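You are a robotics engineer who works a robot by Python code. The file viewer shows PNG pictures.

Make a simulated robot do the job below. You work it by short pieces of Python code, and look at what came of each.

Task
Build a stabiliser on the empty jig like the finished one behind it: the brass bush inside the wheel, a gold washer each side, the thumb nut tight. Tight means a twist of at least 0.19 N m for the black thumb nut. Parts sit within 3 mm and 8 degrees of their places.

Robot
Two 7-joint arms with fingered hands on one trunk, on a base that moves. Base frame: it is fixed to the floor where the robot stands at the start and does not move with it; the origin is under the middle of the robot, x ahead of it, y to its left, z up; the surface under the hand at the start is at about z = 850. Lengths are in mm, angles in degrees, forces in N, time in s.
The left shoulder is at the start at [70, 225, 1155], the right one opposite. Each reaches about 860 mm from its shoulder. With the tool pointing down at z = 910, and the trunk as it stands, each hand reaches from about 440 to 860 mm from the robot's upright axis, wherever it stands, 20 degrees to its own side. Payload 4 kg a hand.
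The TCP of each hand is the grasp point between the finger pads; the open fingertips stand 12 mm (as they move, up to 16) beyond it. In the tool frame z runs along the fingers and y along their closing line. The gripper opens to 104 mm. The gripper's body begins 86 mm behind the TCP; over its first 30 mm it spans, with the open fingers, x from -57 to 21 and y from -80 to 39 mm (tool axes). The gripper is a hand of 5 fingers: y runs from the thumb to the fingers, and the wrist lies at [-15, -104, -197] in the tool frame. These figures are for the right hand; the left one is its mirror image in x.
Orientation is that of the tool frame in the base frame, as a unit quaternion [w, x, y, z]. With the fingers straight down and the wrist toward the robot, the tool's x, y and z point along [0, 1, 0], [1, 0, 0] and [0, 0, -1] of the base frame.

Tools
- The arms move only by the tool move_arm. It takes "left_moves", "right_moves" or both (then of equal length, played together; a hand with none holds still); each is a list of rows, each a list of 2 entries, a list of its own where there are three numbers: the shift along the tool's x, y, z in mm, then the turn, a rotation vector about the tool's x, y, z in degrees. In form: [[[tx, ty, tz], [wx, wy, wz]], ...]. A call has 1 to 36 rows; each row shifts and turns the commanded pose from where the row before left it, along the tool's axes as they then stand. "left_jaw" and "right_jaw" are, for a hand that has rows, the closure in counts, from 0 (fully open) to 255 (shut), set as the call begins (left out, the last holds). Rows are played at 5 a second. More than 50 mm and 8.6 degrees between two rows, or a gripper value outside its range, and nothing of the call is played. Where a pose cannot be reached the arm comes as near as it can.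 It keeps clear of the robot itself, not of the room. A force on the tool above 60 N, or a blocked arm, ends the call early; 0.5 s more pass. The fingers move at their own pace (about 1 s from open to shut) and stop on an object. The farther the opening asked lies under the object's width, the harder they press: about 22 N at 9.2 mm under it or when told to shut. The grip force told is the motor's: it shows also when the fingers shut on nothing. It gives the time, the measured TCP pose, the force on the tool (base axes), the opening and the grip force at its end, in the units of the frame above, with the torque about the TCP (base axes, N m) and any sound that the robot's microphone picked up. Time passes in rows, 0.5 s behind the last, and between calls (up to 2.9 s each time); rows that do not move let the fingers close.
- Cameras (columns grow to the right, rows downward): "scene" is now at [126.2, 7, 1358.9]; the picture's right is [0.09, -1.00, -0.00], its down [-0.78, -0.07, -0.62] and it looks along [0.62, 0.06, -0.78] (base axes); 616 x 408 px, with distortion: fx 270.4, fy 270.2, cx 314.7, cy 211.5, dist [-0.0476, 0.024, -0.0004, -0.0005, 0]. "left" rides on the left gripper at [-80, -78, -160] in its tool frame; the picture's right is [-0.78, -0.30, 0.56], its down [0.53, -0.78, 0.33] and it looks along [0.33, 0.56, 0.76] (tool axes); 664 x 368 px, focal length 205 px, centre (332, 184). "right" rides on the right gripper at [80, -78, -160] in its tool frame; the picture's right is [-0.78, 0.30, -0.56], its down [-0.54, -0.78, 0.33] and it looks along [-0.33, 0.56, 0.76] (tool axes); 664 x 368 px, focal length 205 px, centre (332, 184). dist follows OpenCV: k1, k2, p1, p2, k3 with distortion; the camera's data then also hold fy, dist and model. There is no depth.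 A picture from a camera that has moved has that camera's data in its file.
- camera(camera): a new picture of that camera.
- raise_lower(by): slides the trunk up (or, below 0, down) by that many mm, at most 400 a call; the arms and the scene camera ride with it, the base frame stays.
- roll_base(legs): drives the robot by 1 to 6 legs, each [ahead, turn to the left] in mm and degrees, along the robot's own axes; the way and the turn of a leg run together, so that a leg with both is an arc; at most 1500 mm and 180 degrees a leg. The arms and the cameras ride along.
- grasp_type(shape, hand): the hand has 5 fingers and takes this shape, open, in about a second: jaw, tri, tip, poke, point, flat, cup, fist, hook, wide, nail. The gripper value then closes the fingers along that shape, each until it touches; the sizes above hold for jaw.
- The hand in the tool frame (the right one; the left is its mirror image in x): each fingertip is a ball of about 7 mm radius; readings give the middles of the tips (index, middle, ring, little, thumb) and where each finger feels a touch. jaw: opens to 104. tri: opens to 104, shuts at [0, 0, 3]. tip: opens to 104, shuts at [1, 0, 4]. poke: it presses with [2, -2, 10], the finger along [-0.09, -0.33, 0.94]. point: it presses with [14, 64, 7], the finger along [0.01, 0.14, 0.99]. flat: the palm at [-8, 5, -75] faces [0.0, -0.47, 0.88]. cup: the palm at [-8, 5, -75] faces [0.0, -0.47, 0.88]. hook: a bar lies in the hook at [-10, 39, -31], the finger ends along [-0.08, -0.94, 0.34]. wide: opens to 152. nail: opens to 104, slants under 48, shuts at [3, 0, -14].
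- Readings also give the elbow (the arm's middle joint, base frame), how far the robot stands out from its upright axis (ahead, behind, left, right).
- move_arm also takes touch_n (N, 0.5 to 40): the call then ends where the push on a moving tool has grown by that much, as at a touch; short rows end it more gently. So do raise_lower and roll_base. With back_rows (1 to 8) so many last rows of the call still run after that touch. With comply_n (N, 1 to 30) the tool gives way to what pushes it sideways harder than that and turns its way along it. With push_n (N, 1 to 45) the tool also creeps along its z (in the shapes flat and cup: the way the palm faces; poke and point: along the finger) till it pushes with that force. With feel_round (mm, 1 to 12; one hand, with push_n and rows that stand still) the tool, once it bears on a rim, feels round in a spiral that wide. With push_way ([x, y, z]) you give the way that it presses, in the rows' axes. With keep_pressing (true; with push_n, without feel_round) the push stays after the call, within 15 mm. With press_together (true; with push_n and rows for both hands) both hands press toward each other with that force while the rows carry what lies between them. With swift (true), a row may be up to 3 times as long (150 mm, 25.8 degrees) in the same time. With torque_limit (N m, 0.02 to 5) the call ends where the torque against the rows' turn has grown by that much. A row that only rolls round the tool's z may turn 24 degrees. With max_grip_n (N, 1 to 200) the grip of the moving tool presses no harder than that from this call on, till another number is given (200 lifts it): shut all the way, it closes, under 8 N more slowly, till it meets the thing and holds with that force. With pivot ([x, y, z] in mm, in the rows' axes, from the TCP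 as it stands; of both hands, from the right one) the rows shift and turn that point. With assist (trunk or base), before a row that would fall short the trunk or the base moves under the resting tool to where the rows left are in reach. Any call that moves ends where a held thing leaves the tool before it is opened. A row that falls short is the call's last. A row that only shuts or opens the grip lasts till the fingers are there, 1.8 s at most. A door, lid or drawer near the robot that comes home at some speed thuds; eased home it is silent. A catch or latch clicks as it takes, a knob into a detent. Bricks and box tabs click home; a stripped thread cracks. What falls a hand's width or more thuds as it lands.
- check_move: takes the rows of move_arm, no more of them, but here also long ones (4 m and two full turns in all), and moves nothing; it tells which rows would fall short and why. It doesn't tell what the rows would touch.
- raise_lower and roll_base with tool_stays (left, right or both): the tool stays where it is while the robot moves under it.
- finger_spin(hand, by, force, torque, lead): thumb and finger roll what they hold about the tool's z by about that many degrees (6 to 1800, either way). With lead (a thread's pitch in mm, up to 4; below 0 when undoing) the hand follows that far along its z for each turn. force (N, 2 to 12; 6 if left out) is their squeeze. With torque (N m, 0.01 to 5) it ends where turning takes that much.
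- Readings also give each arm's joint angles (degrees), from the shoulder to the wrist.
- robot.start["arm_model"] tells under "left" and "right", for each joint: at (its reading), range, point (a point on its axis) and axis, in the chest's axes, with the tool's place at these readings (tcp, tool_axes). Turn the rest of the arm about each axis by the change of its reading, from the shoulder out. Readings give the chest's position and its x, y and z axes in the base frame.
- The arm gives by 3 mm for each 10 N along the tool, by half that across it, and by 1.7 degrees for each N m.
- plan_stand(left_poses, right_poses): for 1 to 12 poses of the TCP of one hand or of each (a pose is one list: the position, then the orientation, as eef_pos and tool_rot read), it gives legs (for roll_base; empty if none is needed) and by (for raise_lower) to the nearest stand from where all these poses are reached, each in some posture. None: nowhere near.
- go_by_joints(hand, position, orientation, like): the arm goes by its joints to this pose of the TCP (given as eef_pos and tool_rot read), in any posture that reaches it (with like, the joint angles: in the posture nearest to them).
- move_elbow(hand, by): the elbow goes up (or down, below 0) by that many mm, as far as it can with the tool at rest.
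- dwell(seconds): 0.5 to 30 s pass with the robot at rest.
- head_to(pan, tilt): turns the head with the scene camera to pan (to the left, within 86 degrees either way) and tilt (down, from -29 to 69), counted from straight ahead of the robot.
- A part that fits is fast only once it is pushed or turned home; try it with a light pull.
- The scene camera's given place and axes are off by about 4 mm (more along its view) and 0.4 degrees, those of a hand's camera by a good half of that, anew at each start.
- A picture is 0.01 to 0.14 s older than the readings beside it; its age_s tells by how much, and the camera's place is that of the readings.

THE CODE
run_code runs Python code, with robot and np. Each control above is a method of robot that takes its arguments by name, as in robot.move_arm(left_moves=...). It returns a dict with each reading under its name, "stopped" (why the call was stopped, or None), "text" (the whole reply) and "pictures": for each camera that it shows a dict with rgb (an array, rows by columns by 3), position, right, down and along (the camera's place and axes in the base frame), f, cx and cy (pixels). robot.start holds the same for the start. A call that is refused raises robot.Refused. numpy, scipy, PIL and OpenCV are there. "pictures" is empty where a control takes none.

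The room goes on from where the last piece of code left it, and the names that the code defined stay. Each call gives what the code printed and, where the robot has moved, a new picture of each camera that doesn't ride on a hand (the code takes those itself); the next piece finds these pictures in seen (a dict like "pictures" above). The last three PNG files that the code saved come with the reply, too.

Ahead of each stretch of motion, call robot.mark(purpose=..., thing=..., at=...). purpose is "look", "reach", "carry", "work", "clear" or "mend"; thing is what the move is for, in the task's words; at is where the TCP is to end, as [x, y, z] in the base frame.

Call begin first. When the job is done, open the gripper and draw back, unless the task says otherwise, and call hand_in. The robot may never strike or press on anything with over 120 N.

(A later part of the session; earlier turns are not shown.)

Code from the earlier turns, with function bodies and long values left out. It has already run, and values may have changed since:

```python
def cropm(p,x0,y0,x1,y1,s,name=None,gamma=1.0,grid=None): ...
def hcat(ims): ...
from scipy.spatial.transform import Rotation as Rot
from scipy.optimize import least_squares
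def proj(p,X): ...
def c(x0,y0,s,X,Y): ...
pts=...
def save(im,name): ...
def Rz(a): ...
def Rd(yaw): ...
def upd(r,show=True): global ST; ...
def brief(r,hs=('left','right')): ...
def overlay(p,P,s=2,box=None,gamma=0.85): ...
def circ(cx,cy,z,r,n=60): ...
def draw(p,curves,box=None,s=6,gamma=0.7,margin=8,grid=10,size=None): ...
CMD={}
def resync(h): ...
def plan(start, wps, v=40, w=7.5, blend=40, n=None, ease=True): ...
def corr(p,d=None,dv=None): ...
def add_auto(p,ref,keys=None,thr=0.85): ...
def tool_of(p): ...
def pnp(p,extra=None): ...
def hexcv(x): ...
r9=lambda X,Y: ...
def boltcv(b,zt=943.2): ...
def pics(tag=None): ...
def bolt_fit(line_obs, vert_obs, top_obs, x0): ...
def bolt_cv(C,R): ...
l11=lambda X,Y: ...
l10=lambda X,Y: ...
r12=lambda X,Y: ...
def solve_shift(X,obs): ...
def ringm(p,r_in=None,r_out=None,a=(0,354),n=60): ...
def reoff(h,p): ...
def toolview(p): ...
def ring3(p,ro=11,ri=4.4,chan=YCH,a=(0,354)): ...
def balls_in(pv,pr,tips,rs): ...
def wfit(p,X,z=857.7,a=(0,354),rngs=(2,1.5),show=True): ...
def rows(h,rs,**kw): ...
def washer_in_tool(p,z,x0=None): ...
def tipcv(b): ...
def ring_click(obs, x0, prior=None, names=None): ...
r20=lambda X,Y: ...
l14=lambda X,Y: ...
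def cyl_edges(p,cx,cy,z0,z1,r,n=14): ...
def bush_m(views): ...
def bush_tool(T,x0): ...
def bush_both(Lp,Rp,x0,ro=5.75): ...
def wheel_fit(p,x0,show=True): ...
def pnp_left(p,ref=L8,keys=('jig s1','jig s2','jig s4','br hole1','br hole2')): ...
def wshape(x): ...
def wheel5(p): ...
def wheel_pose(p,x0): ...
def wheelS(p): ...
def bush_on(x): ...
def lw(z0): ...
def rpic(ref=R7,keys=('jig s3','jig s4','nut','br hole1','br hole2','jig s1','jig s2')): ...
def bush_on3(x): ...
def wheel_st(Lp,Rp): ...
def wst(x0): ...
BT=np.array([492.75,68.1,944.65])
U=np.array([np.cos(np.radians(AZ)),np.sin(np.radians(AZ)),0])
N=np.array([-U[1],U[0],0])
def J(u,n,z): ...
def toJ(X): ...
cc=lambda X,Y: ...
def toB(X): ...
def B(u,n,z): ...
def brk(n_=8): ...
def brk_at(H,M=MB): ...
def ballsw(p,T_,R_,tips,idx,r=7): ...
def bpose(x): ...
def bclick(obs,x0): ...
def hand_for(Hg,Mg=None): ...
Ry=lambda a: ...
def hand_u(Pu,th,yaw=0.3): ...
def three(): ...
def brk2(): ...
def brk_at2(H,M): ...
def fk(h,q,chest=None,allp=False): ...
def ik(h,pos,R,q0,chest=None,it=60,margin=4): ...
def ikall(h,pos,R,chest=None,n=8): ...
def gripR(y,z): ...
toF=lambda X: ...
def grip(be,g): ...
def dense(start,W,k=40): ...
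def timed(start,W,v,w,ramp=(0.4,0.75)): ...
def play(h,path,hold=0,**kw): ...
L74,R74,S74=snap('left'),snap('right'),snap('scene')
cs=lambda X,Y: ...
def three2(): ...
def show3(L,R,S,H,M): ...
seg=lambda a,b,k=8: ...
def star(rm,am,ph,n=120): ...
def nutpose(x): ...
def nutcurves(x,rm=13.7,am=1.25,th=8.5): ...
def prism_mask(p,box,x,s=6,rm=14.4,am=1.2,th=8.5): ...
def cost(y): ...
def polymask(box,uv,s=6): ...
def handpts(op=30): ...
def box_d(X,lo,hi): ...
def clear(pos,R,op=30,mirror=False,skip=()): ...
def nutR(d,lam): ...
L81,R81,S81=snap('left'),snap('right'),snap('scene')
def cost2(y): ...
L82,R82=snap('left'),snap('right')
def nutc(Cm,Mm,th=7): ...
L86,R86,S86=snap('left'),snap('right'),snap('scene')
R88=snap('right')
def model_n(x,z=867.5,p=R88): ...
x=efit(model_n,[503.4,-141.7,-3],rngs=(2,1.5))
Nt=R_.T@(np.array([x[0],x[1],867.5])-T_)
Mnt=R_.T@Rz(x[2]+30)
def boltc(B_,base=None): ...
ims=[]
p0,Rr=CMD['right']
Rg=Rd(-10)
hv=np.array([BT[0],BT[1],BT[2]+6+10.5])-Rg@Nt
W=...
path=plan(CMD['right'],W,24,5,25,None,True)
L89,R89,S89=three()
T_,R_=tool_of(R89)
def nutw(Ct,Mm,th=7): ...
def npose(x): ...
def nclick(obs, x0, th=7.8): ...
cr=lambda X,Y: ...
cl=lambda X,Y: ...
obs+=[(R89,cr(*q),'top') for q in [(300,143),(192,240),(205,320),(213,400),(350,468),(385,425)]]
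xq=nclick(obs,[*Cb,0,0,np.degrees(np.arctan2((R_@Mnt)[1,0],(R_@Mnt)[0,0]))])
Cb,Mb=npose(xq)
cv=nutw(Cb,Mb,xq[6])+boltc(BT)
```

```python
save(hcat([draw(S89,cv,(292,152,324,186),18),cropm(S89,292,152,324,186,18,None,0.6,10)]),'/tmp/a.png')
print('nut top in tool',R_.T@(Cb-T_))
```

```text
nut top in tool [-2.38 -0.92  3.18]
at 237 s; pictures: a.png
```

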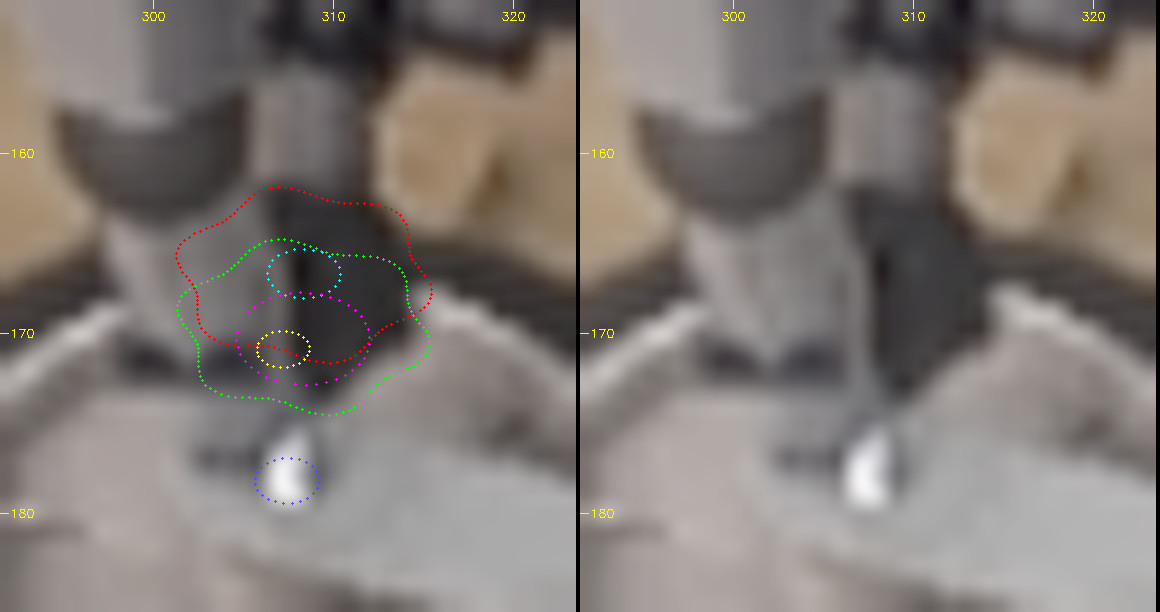

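```python
cs=lambda X,Y:np.array(c(292,152,18,X-580,Y))
obs2=obs+[(S89,cs(*q),'top') for q in [(900,197),(955,215),(975,250),(992,285)]]+[(S89,cs(*q),'bot') for q in [(985,340),(950,372),(915,398)]]
xq=nclick(obs2+obs2[-7:],xq[:6]); Cb,Mb=npose(xq)
print('top',toJ(Cb),'bottom',toJ(Cb-Mb[:,2]*11),'axis',Mb[:,2],'in tool',R_.T@(Cb-T_))
cv=nutw(Cb,Mb,xq[6])+boltc(BT)
save(hcat([draw(R89,cv,(295,195,355,255),8),draw(L89,cv,(412,55,472,120),8),draw(S89,cv,(296,155,322,183),16)]),'/tmp/a.png')
```

```text
[491.0, 65.98, 959.03, 2.2, 0.93, -10.78, 8.2] [-0.5  0.2 -0.4  0.3  0.  -0.8  0.7 -0.4 -0.1  0.6  0.2 -0.3  0.  -0.3 -0.   0.1  1.1  0.2  0.4  0.3  0.   0.6  0.7 -0.1 -0.7 -0.5 -0.5 -0.7 -0.5  0.2 -0.5
 -0.4 -0.2 -0.2 -0.2  0.1 -0.4 -0.4 -0.5 -0.8 -0.3 -0.5  0.1 -0.4 -0.4 -0.5 -0.8 -0.3 -0.5  0.3]
top [  2.52  -1.09 959.03] bottom [  2.16  -1.38 948.04] axis [ 0.02 -0.04  1.  ] in tool [-1.6  -1.39  2.52]
at 237 s; pictures: a.png
```

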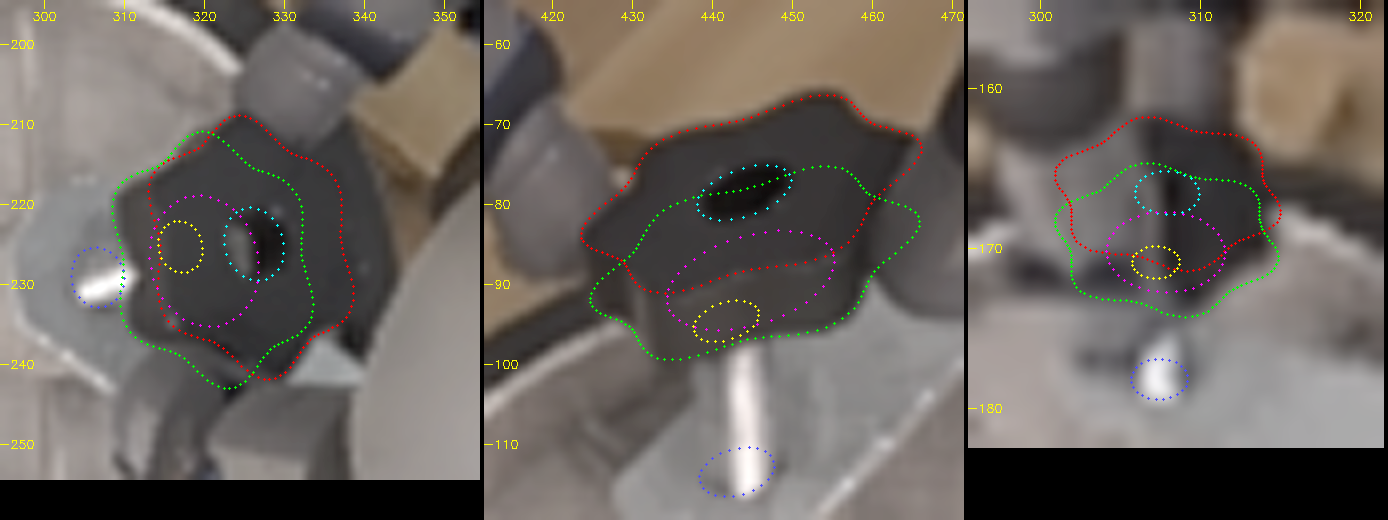

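```python
Nt=R_.T@(Cb-T_); Mnt=R_.T@Mb
p0,Rr=CMD['right']; d=-2.2*U+0.9*N
r=play('right',[(p0+0.5*d+[0,0,-0.3],Rr),(p0+d+[0,0,-1],Rr),(p0+d+[0,0,-1.8],Rr)],touch_n=2)
def three3():
    L,R,S=three(); add_auto(S,S74,keys=['jig s2','jig s4','jig s3'],thr=0.8); pnp(S); return L,R,S
L90,R90,S90=three3()
T_,R_=tool_of(R90); Cb,Mb=T_+R_@Nt,R_@Mnt; print('top',toJ(Cb),'bottom',toJ(Cb-Mb[:,2]*11))
cv=nutw(Cb,Mb,8.2)+boltc(BT)
save(hcat([draw(R90,cv,(295,195,355,255),8),draw(L90,cv,(412,58,472,123),8),draw(S90,cv,(296,155,322,183),16)]),'/tmp/a.png')
```

```text
stopped: None
t: 238.2 | right joints allow a turn about the tool's z of: [70.0, -70.0]
right pos [493.8  70.2 960.2] rot [ 0.   -0.32 -9.98] F [-0.1, 0.1, 0.1] T [0.02, 0.0, 0.02] w 25.3 gf 4.2 tip
   tips [[-0.3, 19.8, 3.6], [-8.3, -3.8, -56.0], [-25.3, -4.8, -62.8], [-35.8, -6.6, -69.2], [1.0, -22.3, 3.0]] q [84.1, 4.5, -81.7, 88.3, -133.8, 97.9, -92.2]
    right_touch: [[-0.7, 14.6, 4.3], -, -, -, [-0.8, -17.0, 2.8]]
   meas-cmd [-1.91 -0.76 -0.09]
jig s2 0.99 [ 0.  -1.2  0. ]; jig s4 0.96 [ 0.4 -0.8  0. ]; 
pnp n 2 [-0.12, 0.92, 0.12, 0.01, 0.01, -0.03] rms px 0.19
jig s4 0.98 [0.4 0.8 0. ]; jig s2 0.87 [0.2 0.6 0. ]; 
pnp n 2 [-0.21, -0.39, 0.19, -0.03, 0.01, -0.02] rms px 0.06
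jig s2 0.97 [-0.6 -0.2  0. ]; jig s4 0.99 [-0.2 -0.2  0. ]; jig s3 0.98 [-1.  0.  0.]; 
pnp n 3 [0.09, 0.05, 0.1, 0.01, -0.02, 0.0] rms px 0.08
top [  0.01   0.52 957.84] bottom [ -0.36   0.21 946.85]
at 238 s; pictures: scene, a.png
```

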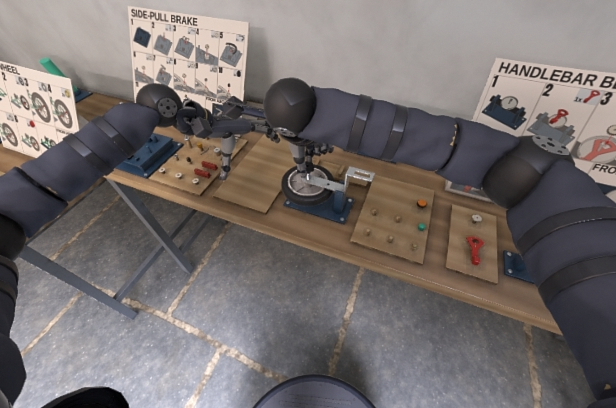

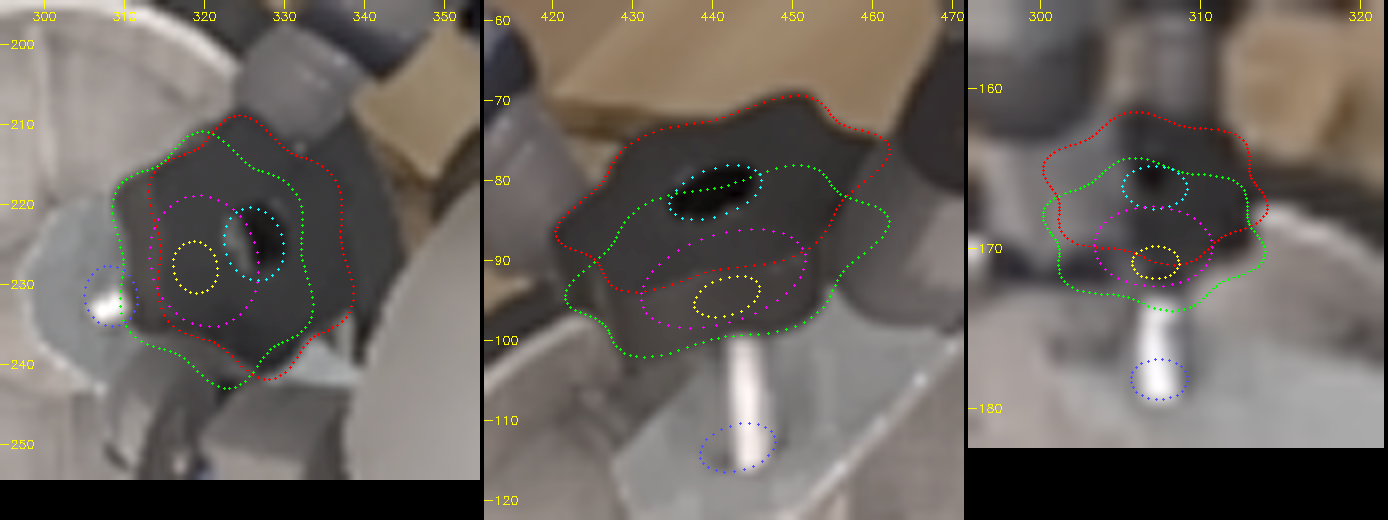

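```python
p0,Rr=CMD['right']; d=0.3*U-0.4*N
r=play('right',[(p0+d+[0,0,-z],Rr) for z in (0.8,1.6,2.4,3.2,4,4.8,5.6,6.4,7.2,8)],touch_n=2)
L91,R91,S91=three3()
T_,R_=tool_of(R91); Cb,Mb=T_+R_@Nt,R_@Mnt; print('tool',T_,'top',toJ(Cb),'bottom',toJ(Cb-Mb[:,2]*11))
cv=nutw(Cb,Mb,8.2)+boltc(BT)
save(hcat([draw(R91,cv,(295,195,355,255),8),draw(L91,cv,(412,58,472,123),8),draw(S91,cv,(296,155,322,183),16)]),'/tmp/a.png')
```

```text
stopped: None
t: 240.4 | right joints allow a turn about the tool's z of: [70.0, -70.0]
right pos [495.2  69.5 953.5] rot [ 0.   -0.32 -9.98] F [-0.2, -0.6, -0.2] T [-0.01, 0.03, -0.03] w 24.8 gf 3.6 tip
   tips [[-0.3, 19.8, 3.6], [-8.3, -3.8, -56.0], [-25.3, -4.8, -62.8], [-35.8, -6.6, -69.2], [-0.5, -23.4, 3.3]] q [83.5, 4.6, -82.3, 88.3, -134.3, 97.3, -91.9]
    right_touch: [[-1.5, 13.9, 4.0], -, -, -, [-1.3, -16.8, 2.6]]
   meas-cmd [-0.04 -1.28  1.21]
jig s2 0.99 [ 0.  -1.2  0. ]; jig s4 0.96 [ 0.4 -1.   0. ]; 
pnp n 2 [-0.11, 0.91, 0.04, 0.02, 0.01, -0.03] rms px 0.17
jig s4 0.99 [0.6 0.  0. ]; jig s2 0.87 [ 0.  -0.2  0. ]; 
pnp n 2 [-0.17, 0.14, 0.16, 0.0, 0.01, -0.03] rms px 0.17
jig s2 0.97 [-0.8 -0.2  0. ]; jig s4 0.99 [-0.4 -0.2  0. ]; jig s3 0.99 [-1.  -0.2  0. ]; 
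pnp n 3 [0.13, 0.06, 0.11, 0.01, -0.03, 0.0] rms px 0.06
tool [494.99  69.23 952.81] top [  0.02   0.63 950.28] bottom [ -0.35   0.33 939.29]
at 240 s; pictures: scene, a.png
```

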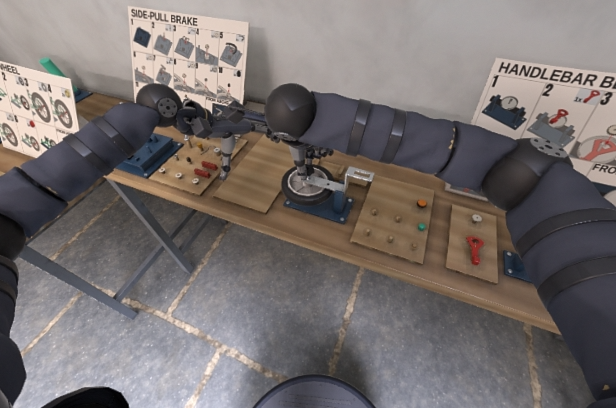

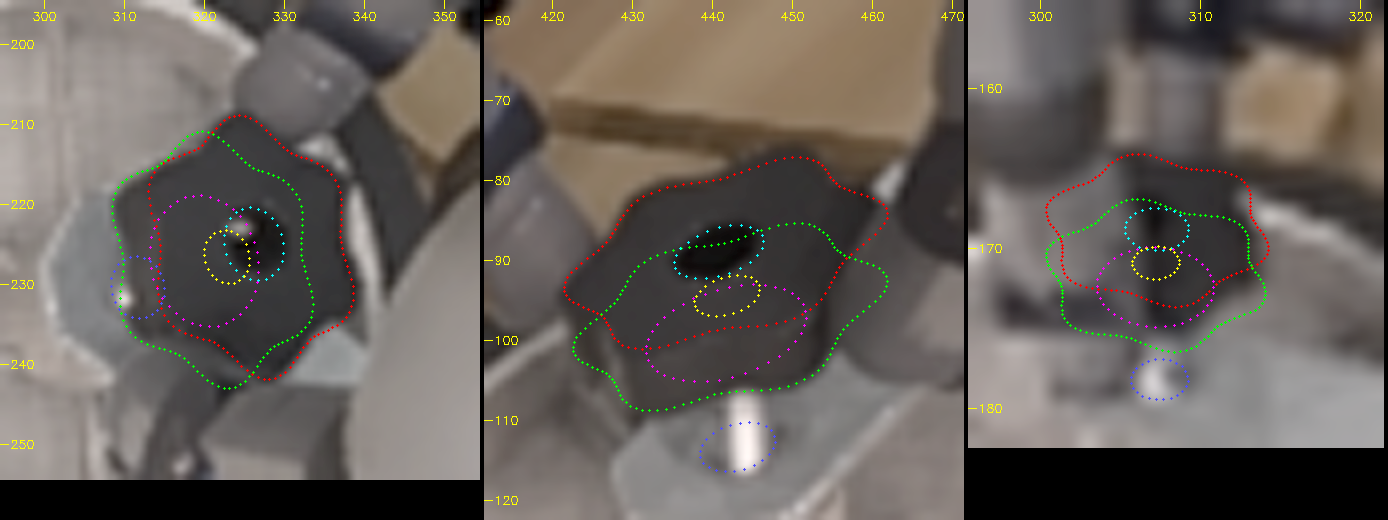

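```python
p0,Rr=CMD['right']; d=-0.4*N
r=play('right',[(p0+d+[0,0,-z],Rr) for z in np.arange(1,16.1,1.0)],touch_n=2)
L92,R92,S92=three3()
T_,R_=tool_of(R92); Cb,Mb=T_+R_@Nt,R_@Mnt; print('tool',T_,'top',toJ(Cb),'bottom',toJ(Cb-Mb[:,2]*11))
cv=nutw(Cb,Mb,8.2)+boltc(BT)
save(hcat([draw(R92,cv,(295,195,355,255),8),draw(L92,cv,(412,64,472,129),8),draw(S92,cv,(296,157,322,185),16)]),'/tmp/a.png')
```

```text
stopped: stopped in row 15 (right hand): the force on the tool changed by as much as was asked; the commanded pose now lies on the row's line, as far along as the tool got
t: 243.8 | right joints allow a turn about the tool's z of: [70.0, -70.0] | stopped in row 15 (right hand): the force on the tool changed by as much as was asked; the commanded pose now lies on the row's line, as far along as the tool got
right pos [492.5  69.9 942.2] rot [ 0.   -0.32 -9.98] F [0.3, 0.7, 2.5] T [0.03, 0.01, 0.02] w 21.2 gf 5.4 tip
   tips [[0.9, 15.7, 4.0], [-8.4, -2.9, -57.3], [-24.8, -4.8, -63.8], [-35.8, -6.6, -69.2], [1.0, -19.0, 3.5]] q [82.6, 4.7, -83.3, 88.5, -135.1, 96.5, -91.1]
    right_touch: [[-0.1, 14.5, 4.7], -, -, -, [1.3, -17.0, 2.7]]
   meas-cmd [0. 0. 0.]
jig s2 0.99 [ 0.  -1.2  0. ]; jig s4 0.96 [ 0.4 -0.8  0. ]; 
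pnp n 2 [-0.12, 0.92, 0.12, 0.01, 0.01, -0.02] rms px 0.19
jig s4 0.99 [1. 2. 0.]; jig s2 0.91 [0.6 1.6 0. ]; 
pnp n 2 [-0.6, -1.22, 0.38, -0.05, 0.03, -0.03] rms px 0.11
jig s2 0.95 [-0.6  0.   0. ]; jig s4 0.99 [-0.4  0.   0. ]; jig s3 0.98 [-1.  0.  0.]; 
pnp n 3 [0.12, -0.0, 0.1, -0.0, -0.03, 0.0] rms px 0.06
tool [493.82  70.17 941.24] top [ -0.55  -0.75 938.71] bottom [ -0.9   -1.03 927.72]
at 244 s; pictures: scene, a.png
```

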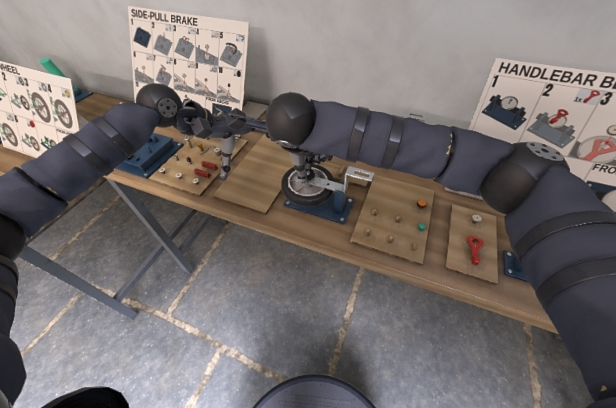

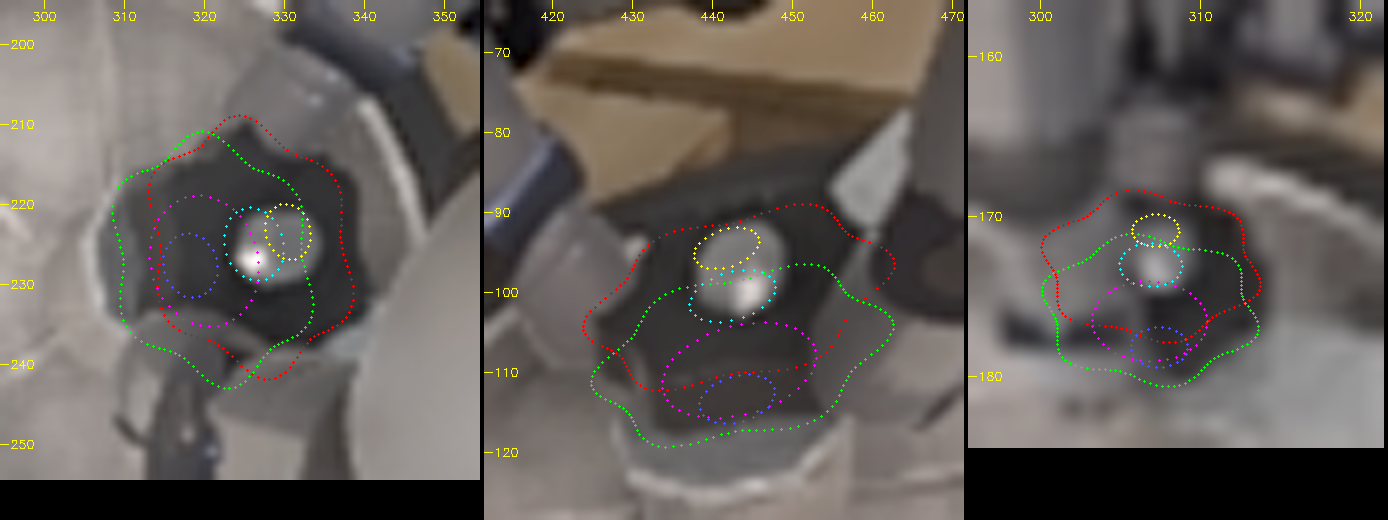

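```python
reoff('right',R92)
Rr=Rd(-10); g_=np.array([BT[0],BT[1],938.3])-0.2*N-Rr@np.array([0,-0.6,0])
robot.mark(purpose='work',thing='black thumb nut',at=[float(g_[0]),float(g_[1]),933.0])
p0=CMD['right'][0]
r=play('right',[(p0,Rr),(p0,Rr),(p0+(g_-p0)*0.5,Rr),(g_,Rr)],right_jaw=165)
L93,R93,S93=three3()
T_,R_=tool_of(R93); print(toJ(T_))
cv=nutw(np.array([BT[0],BT[1],938.7]),Mb,8.2)+boltc(BT)
save(hcat([draw(R93,cv,(300,195,360,255),10),draw(L93,cv,(412,70,472,130),10)]),'/tmp/a.png')
save(hcat([cropm(R93,300,195,360,255,10,None,0.6,10),cropm(L93,412,70,472,130,10,None,0.6,10)]),'/tmp/b.png')
```

```text
tool [493.82  70.17 941.24] reading [492.5  69.9 942.2] rot err [-0.1   0.01 -0.13]
stopped: None
t: 245.1 | right joints allow a turn about the tool's z of: [70.0, -70.0]
right pos [493.8  66.5 937.8] rot [ 0.   -0.32 -9.98] F [-0.4, -0.1, 0.2] T [0.01, 0.03, 0.03] w 37.8 gf 0.1 tip
   tips [[-0.1, 25.1, 3.8], [-9.5, -4.0, -48.1], [-25.4, -7.1, -56.1], [-35.6, -7.5, -61.9], [0.1, -27.4, 3.2]] q [82.3, 5.1, -83.6, 88.9, -135.3, 96.3, -90.9]
   meas-cmd [ 0.65 -1.55 -0.5 ]
jig s2 0.99 [-0.2 -1.2  0. ]; jig s4 0.97 [ 0.4 -1.   0. ]; 
pnp n 2 [-0.05, 0.92, 0.07, 0.02, 0.0, -0.03] rms px 0.24
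jig s4 0.99 [0.6 0.4 0. ]; jig s2 0.9 [0.2 0.2 0. ]; 
pnp n 2 [-0.27, -0.12, 0.19, -0.01, 0.01, -0.03] rms px 0.11
jig s2 0.96 [-0.6 -0.2  0. ]; jig s4 0.99 [-0.2 -0.2  0. ]; jig s3 0.98 [-0.8 -0.4  0. ]; 
pnp n 3 [0.1, 0.08, 0.07, 0.01, -0.02, 0.01] rms px 0.07
[  0.98   1.16 937.18]
at 245 s; pictures: scene, a.png, b.png
```

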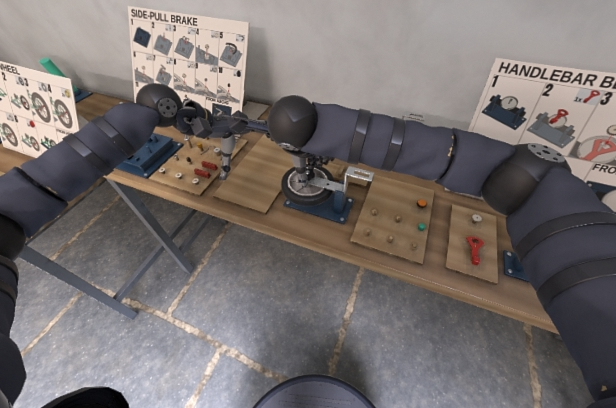

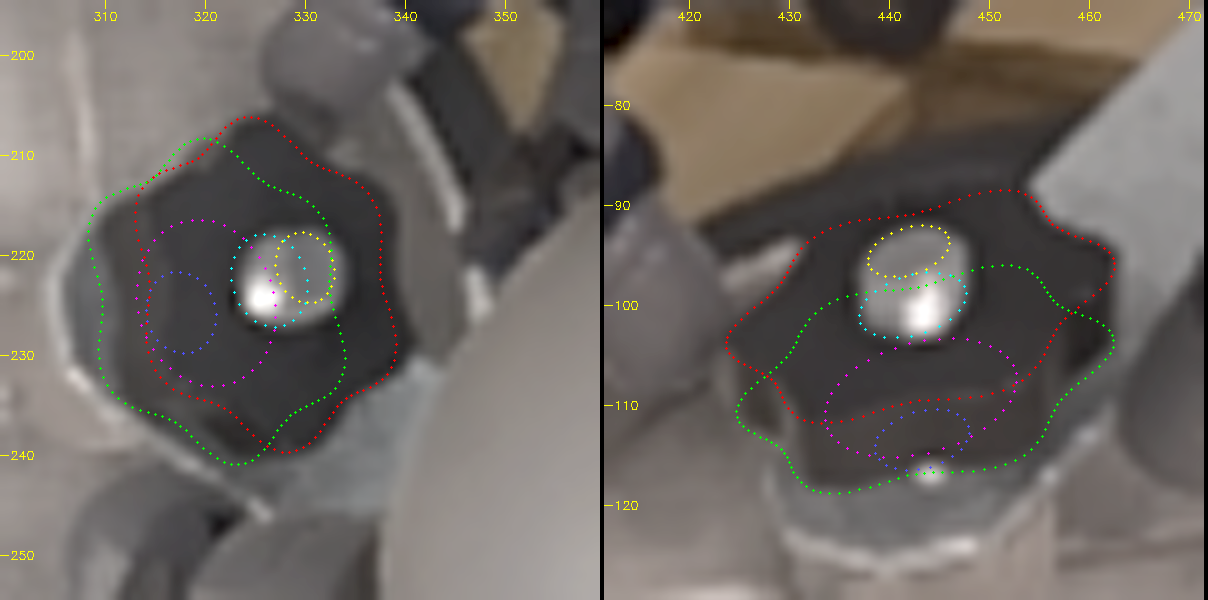

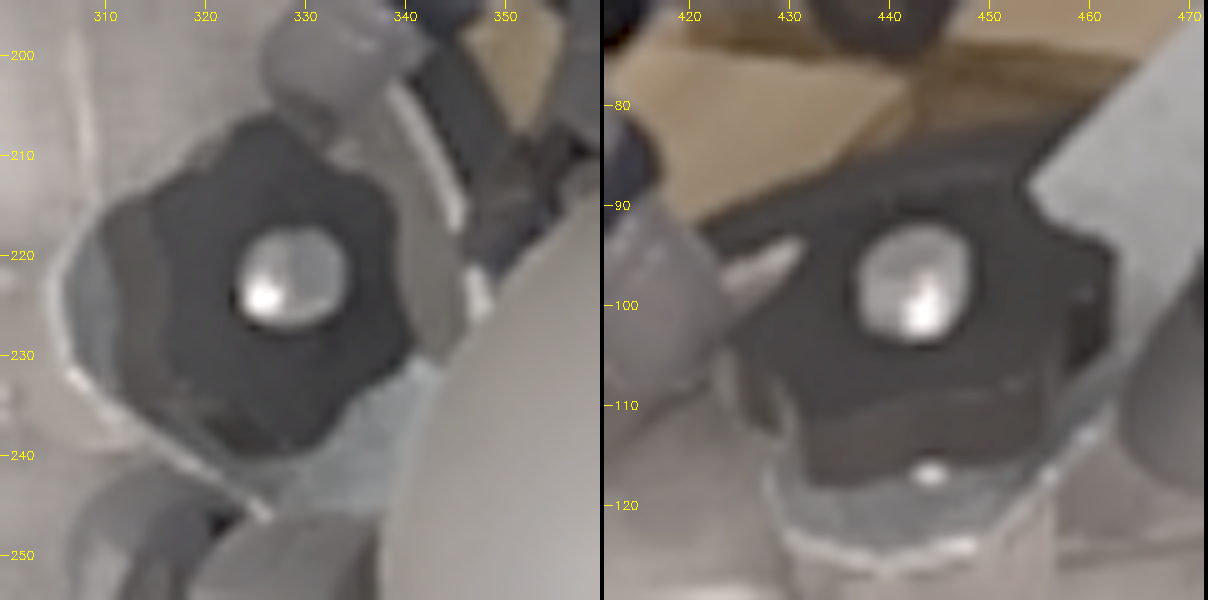

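```python
r=upd(robot.finger_spin(hand='right',by=360,force=6,torque=0.25,lead=1.25)); resync('right'); print('stopped',r['stopped']); brief(r,['right'])
L94,R94,S94=three3()
T_,R_=tool_of(R94); print(toJ(T_))
cv=nutw(np.array([BT[0],BT[1],937.5]),Rz(-10),8.2)+boltc(BT)
save(hcat([draw(R94,cv,(300,195,360,255),10),draw(L94,cv,(412,70,472,130),10)]),'/tmp/a.png')
save(hcat([cropm(R94,300,195,360,255,10,None,0.6,10),cropm(L94,412,70,472,130,10,None,0.6,10)]),'/tmp/b.png')
```

```text
stopped None
t: 266.0 | fingers rolled: 359.0 | strokes: 9
right pos [492.5  65.7 937.5] rot [-0.16  0.32 -9.98] F [0.5, -0.5, -0.5] T [0.0, 0.02, 0.0] w 33.5 gf 0.1 tip
   tips [[5.6, 24.4, 4.6], [-9.1, -2.1, -50.5], [-24.6, -6.1, -57.8], [-36.1, -6.8, -64.7], [-5.7, -25.0, 3.4]] q [82.2, 5.1, -83.6, 88.6, -135.0, 96.1, -91.2]
    right_mean force: [0.01, 0.17, -0.01]
jig s2 0.99 [ 0.  -1.2  0. ]; jig s4 0.96 [ 0.4 -0.8  0. ]; 
pnp n 2 [-0.12, 0.92, 0.12, 0.01, 0.01, -0.03] rms px 0.19
jig s4 0.98 [1.4 0.6 0. ]; jig s2 0.91 [ 0.8 -0.2  0. ]; 
pnp n 2 [-0.85, 0.15, 0.49, -0.01, 0.03, -0.03] rms px 0.22
jig s2 0.96 [-0.6 -0.2  0. ]; jig s4 0.99 [ 0.  -0.2  0. ]; jig s3 0.98 [-1.  -0.2  0. ]; 
pnp n 3 [0.08, 0.06, 0.08, 0.01, -0.02, 0.0] rms px 0.09
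[  0.98   1.   935.5 ]
at 266 s; pictures: scene, a.png, b.png
```

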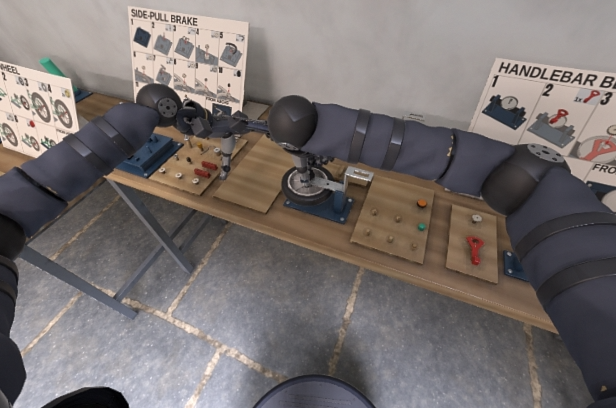

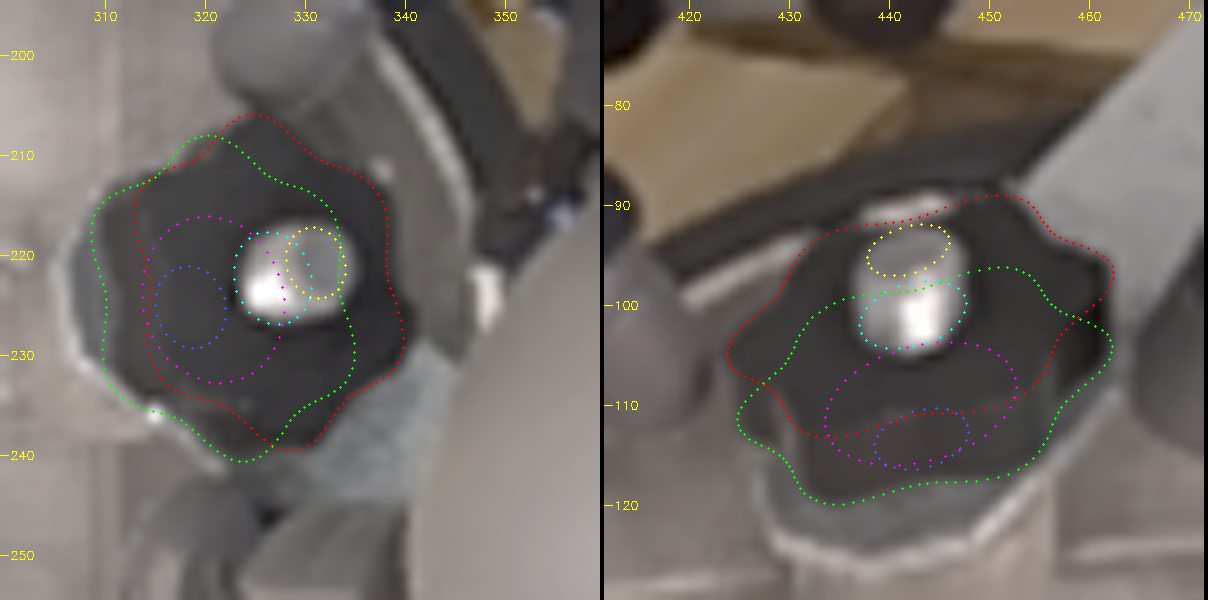

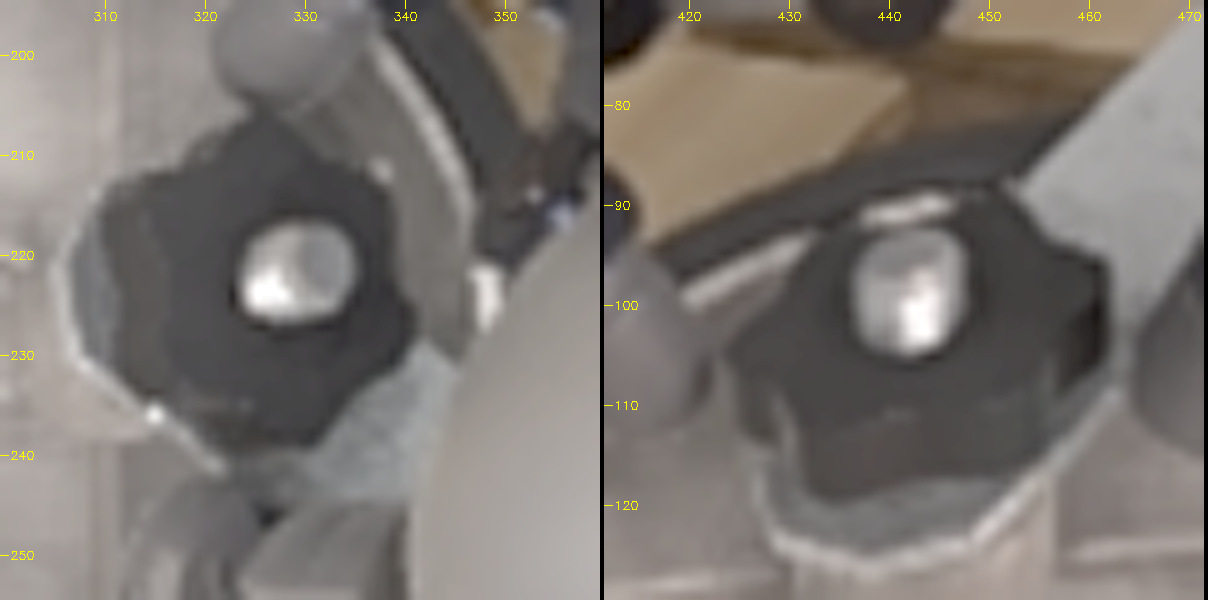

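```python
r=upd(robot.finger_spin(hand='right',by=1500,force=6,torque=0.25,lead=1.25)); resync('right'); print('stopped',r['stopped']); print(r['text'])
L95,R95,S95=three3()
T_,R_=tool_of(R95); print(toJ(T_))
cv=nutw(np.array([BT[0],BT[1],933.6]),Rz(-10),8.2)+boltc(BT)
save(hcat([draw(R95,cv,(300,195,360,255),10),draw(L95,cv,(412,75,472,135),10)]),'/tmp/a.png')
save(hcat([cropm(R95,300,195,360,255,10,None,0.6,10),cropm(L95,412,75,472,135,10,None,0.6,10)]),'/tmp/b.png')
```

```text
stopped the grip shut on nothing
t: 342.2
left_eef_pos: [539.5, 206.3, 924.5]
left_tool_rot: [0.09, 0.901, 0.422, -0.048]
left_force: [-0.2, 0.1, 0.1]
left_mean force: [0.2, 0.01, 0.19]
left_ft_torque: [-0.01, -0.01, 0.0]
left_grip_width: 143.9
left_grip_force: 0.0
left_shape: wide
left_fingertips: [[-5.8, 78.3, -11.3], [10.7, 78.7, -9.0], [27.6, 78.9, -12.8], [44.3, 73.0, -33.8], [-0.2, -79.8, -10.8]]
left_joint angles: [62.7, 51.2, -58.6, 89.9, 87.6, -56.3, -7.3]
left_elbow: [202.9, 469.9, 1059.6]
right_eef_pos: [493.3, 62.7, 939.2]
right_tool_rot: [0.002, 0.999, 0.042, -0.001]
right_force: [-0.3, -0.6, -0.8]
right_mean force: [0.01, -0.19, 0.01]
right_ft_torque: [-0.02, 0.01, 0.02]
right_grip_width: 0.0
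right_grip_force: 8.4
right_shape: tip
right_fingertips: [[1.5, 3.7, 3.8], [-8.6, -3.8, -47.6], [-24.9, -6.0, -55.3], [-35.9, -7.8, -62.7], [0.0, -6.8, 3.1]]
right_joint angles: [92.3, -18.9, -99.0, 43.7, -102.6, 115.9, -36.5]
right_elbow: [306.8, -98.2, 1158.5]
trunk travel left (down, up): [-646.0, 294.0]
robot x, y, heading: [-64.7, 2.2, -0.1]
stands out: [704.0, 270.0, 549.0, 308.0]
chest position: [-68.8, 0.3, 1150.1]
chest axes: [[1.0, 0.0018, -0.0002], [-0.0018, 1.0, -0.0002], [0.0002, 0.0002, 1.0]]
head pan, tilt: [5.3, 51.6]
fingers rolled: 1262.0
strokes: 30
stopped: the grip shut on nothing
jig s2 0.99 [ 0.  -1.2  0. ]; jig s4 0.99 [ 0.4 -1.   0. ]; 
pnp n 2 [-0.11, 0.91, 0.04, 0.02, 0.01, -0.03] rms px 0.17

no pnp
jig s2 0.97 [-0.8 -0.2  0. ]; jig s4 0.98 [-0.4 -0.6  0. ]; jig s3 0.99 [-0.2 -0.6  0. ]; 
pnp n 3 [0.13, 0.16, 0.03, 0.02, -0.02, 0.01] rms px 0.09
[  5.5    4.09 937.12]
at 342 s; pictures: scene, a.png, b.png
```

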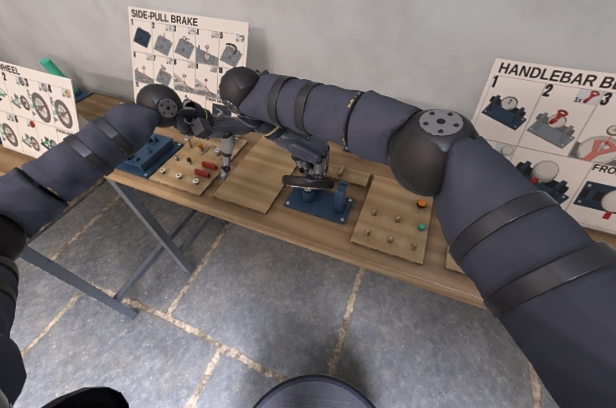

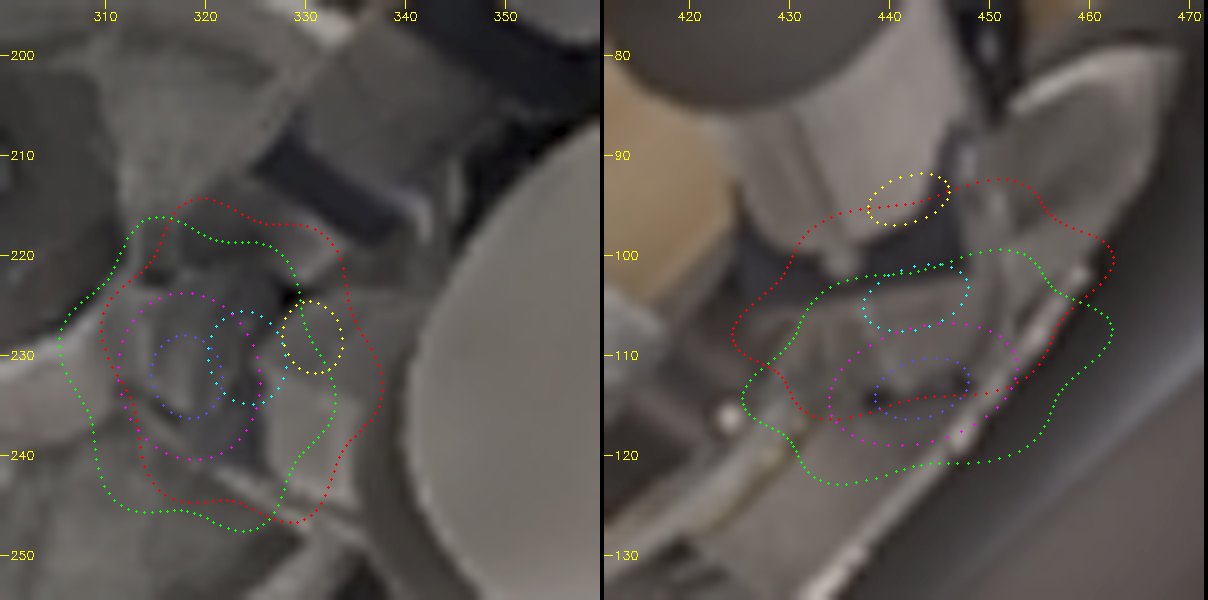

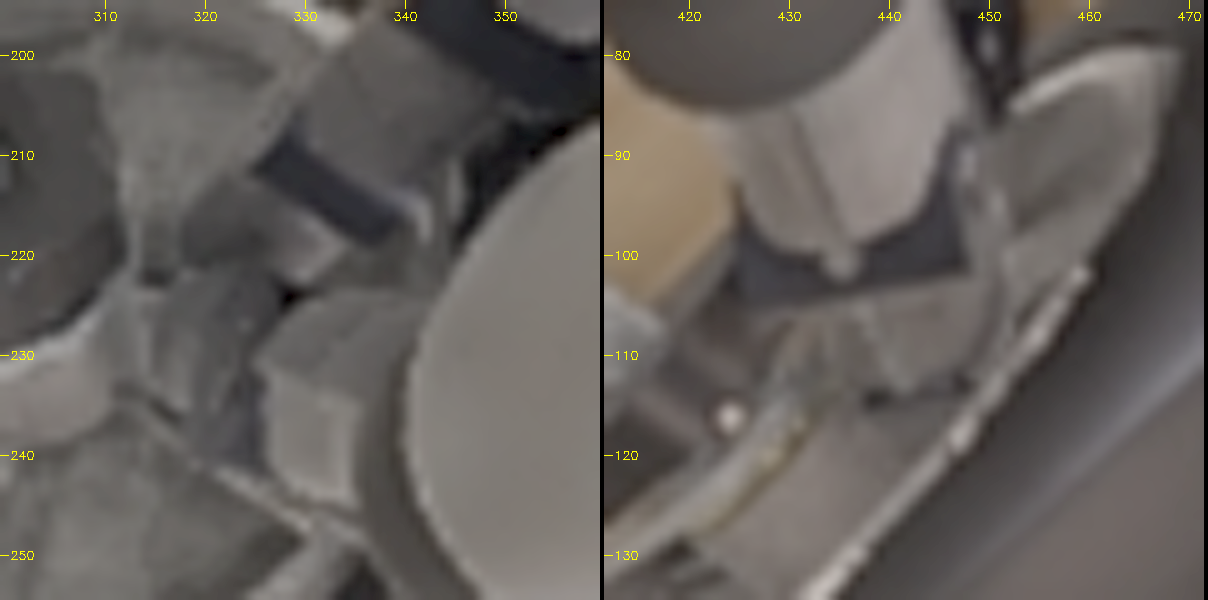

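```python
save(cropm(S95,265,120,385,235,9,None,0.7,10),'/tmp/a.png'); save(overlay(R95,{},2,gamma=0.7),'/tmp/b.png'); save(cropm(L95,320,0,600,220,5,None,0.7,10),'/tmp/c.png')
```

```text
at 342 s; pictures: a.png, b.png, c.png
```

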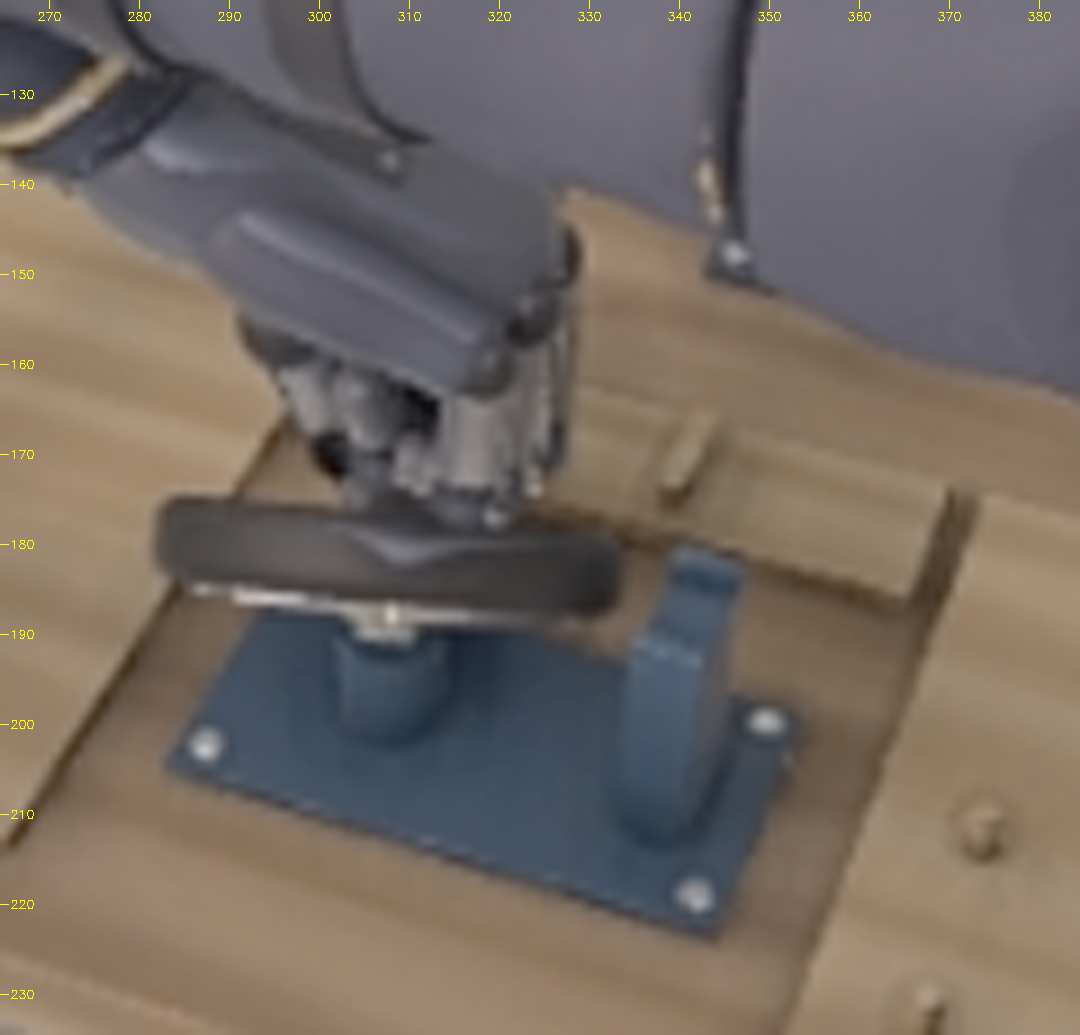

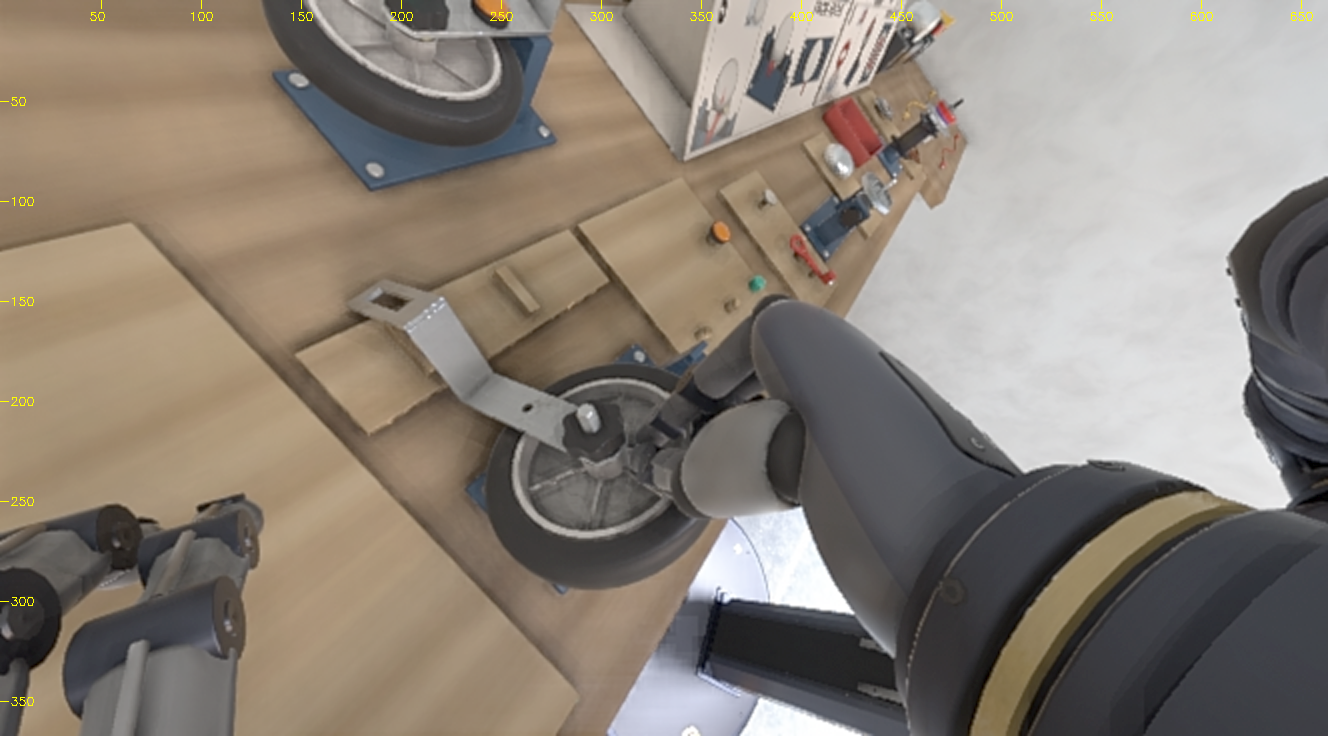

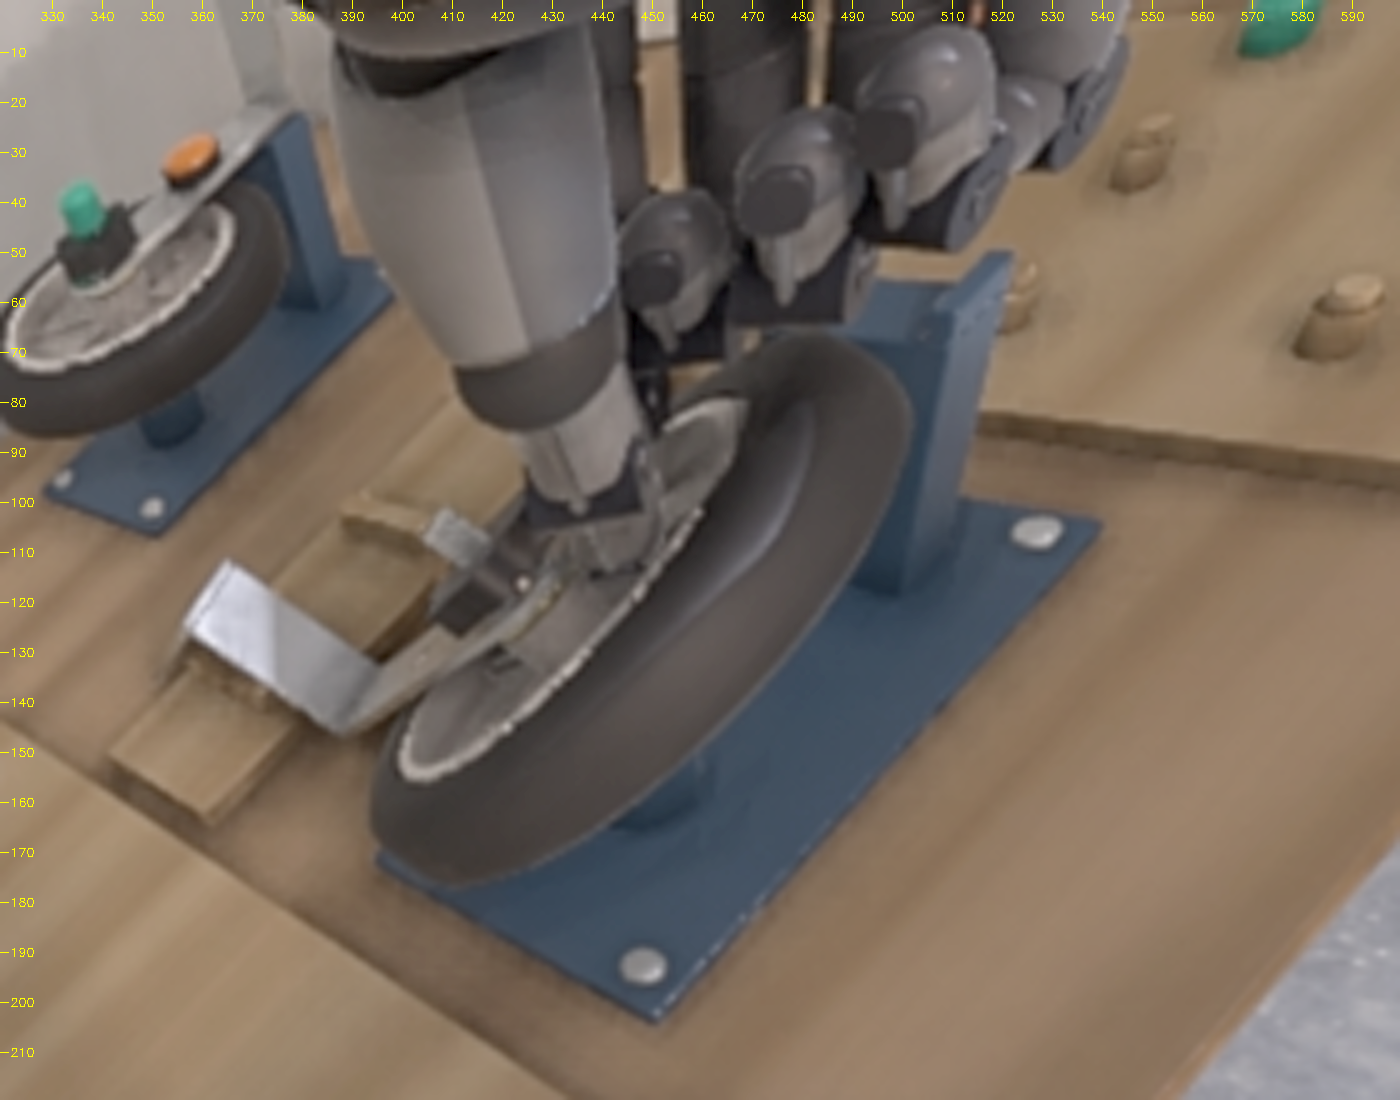

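```python
cr=lambda X,Y:c(0,0,2,X,Y)
for k,uv in {'jig s3':cr(639,356),'m s2':cr(375,169)}.items(): pts[k].append((R95,*uv))
pnp(R95)
save(cropm(R95,165,125,375,305,6,None,0.6,10),'/tmp/a.png'); save(cropm(L95,340,55,510,185,8,None,0.6,10),'/tmp/b.png'); save(cropm(S95,278,165,340,210,18,None,0.6,5),'/tmp/c.png')
```

```text
pnp n 2 [-2.67, 1.74, -0.14, 0.05, 0.06, -0.01] rms px 0.17
at 342 s; pictures: a.png, b.png, c.png
```

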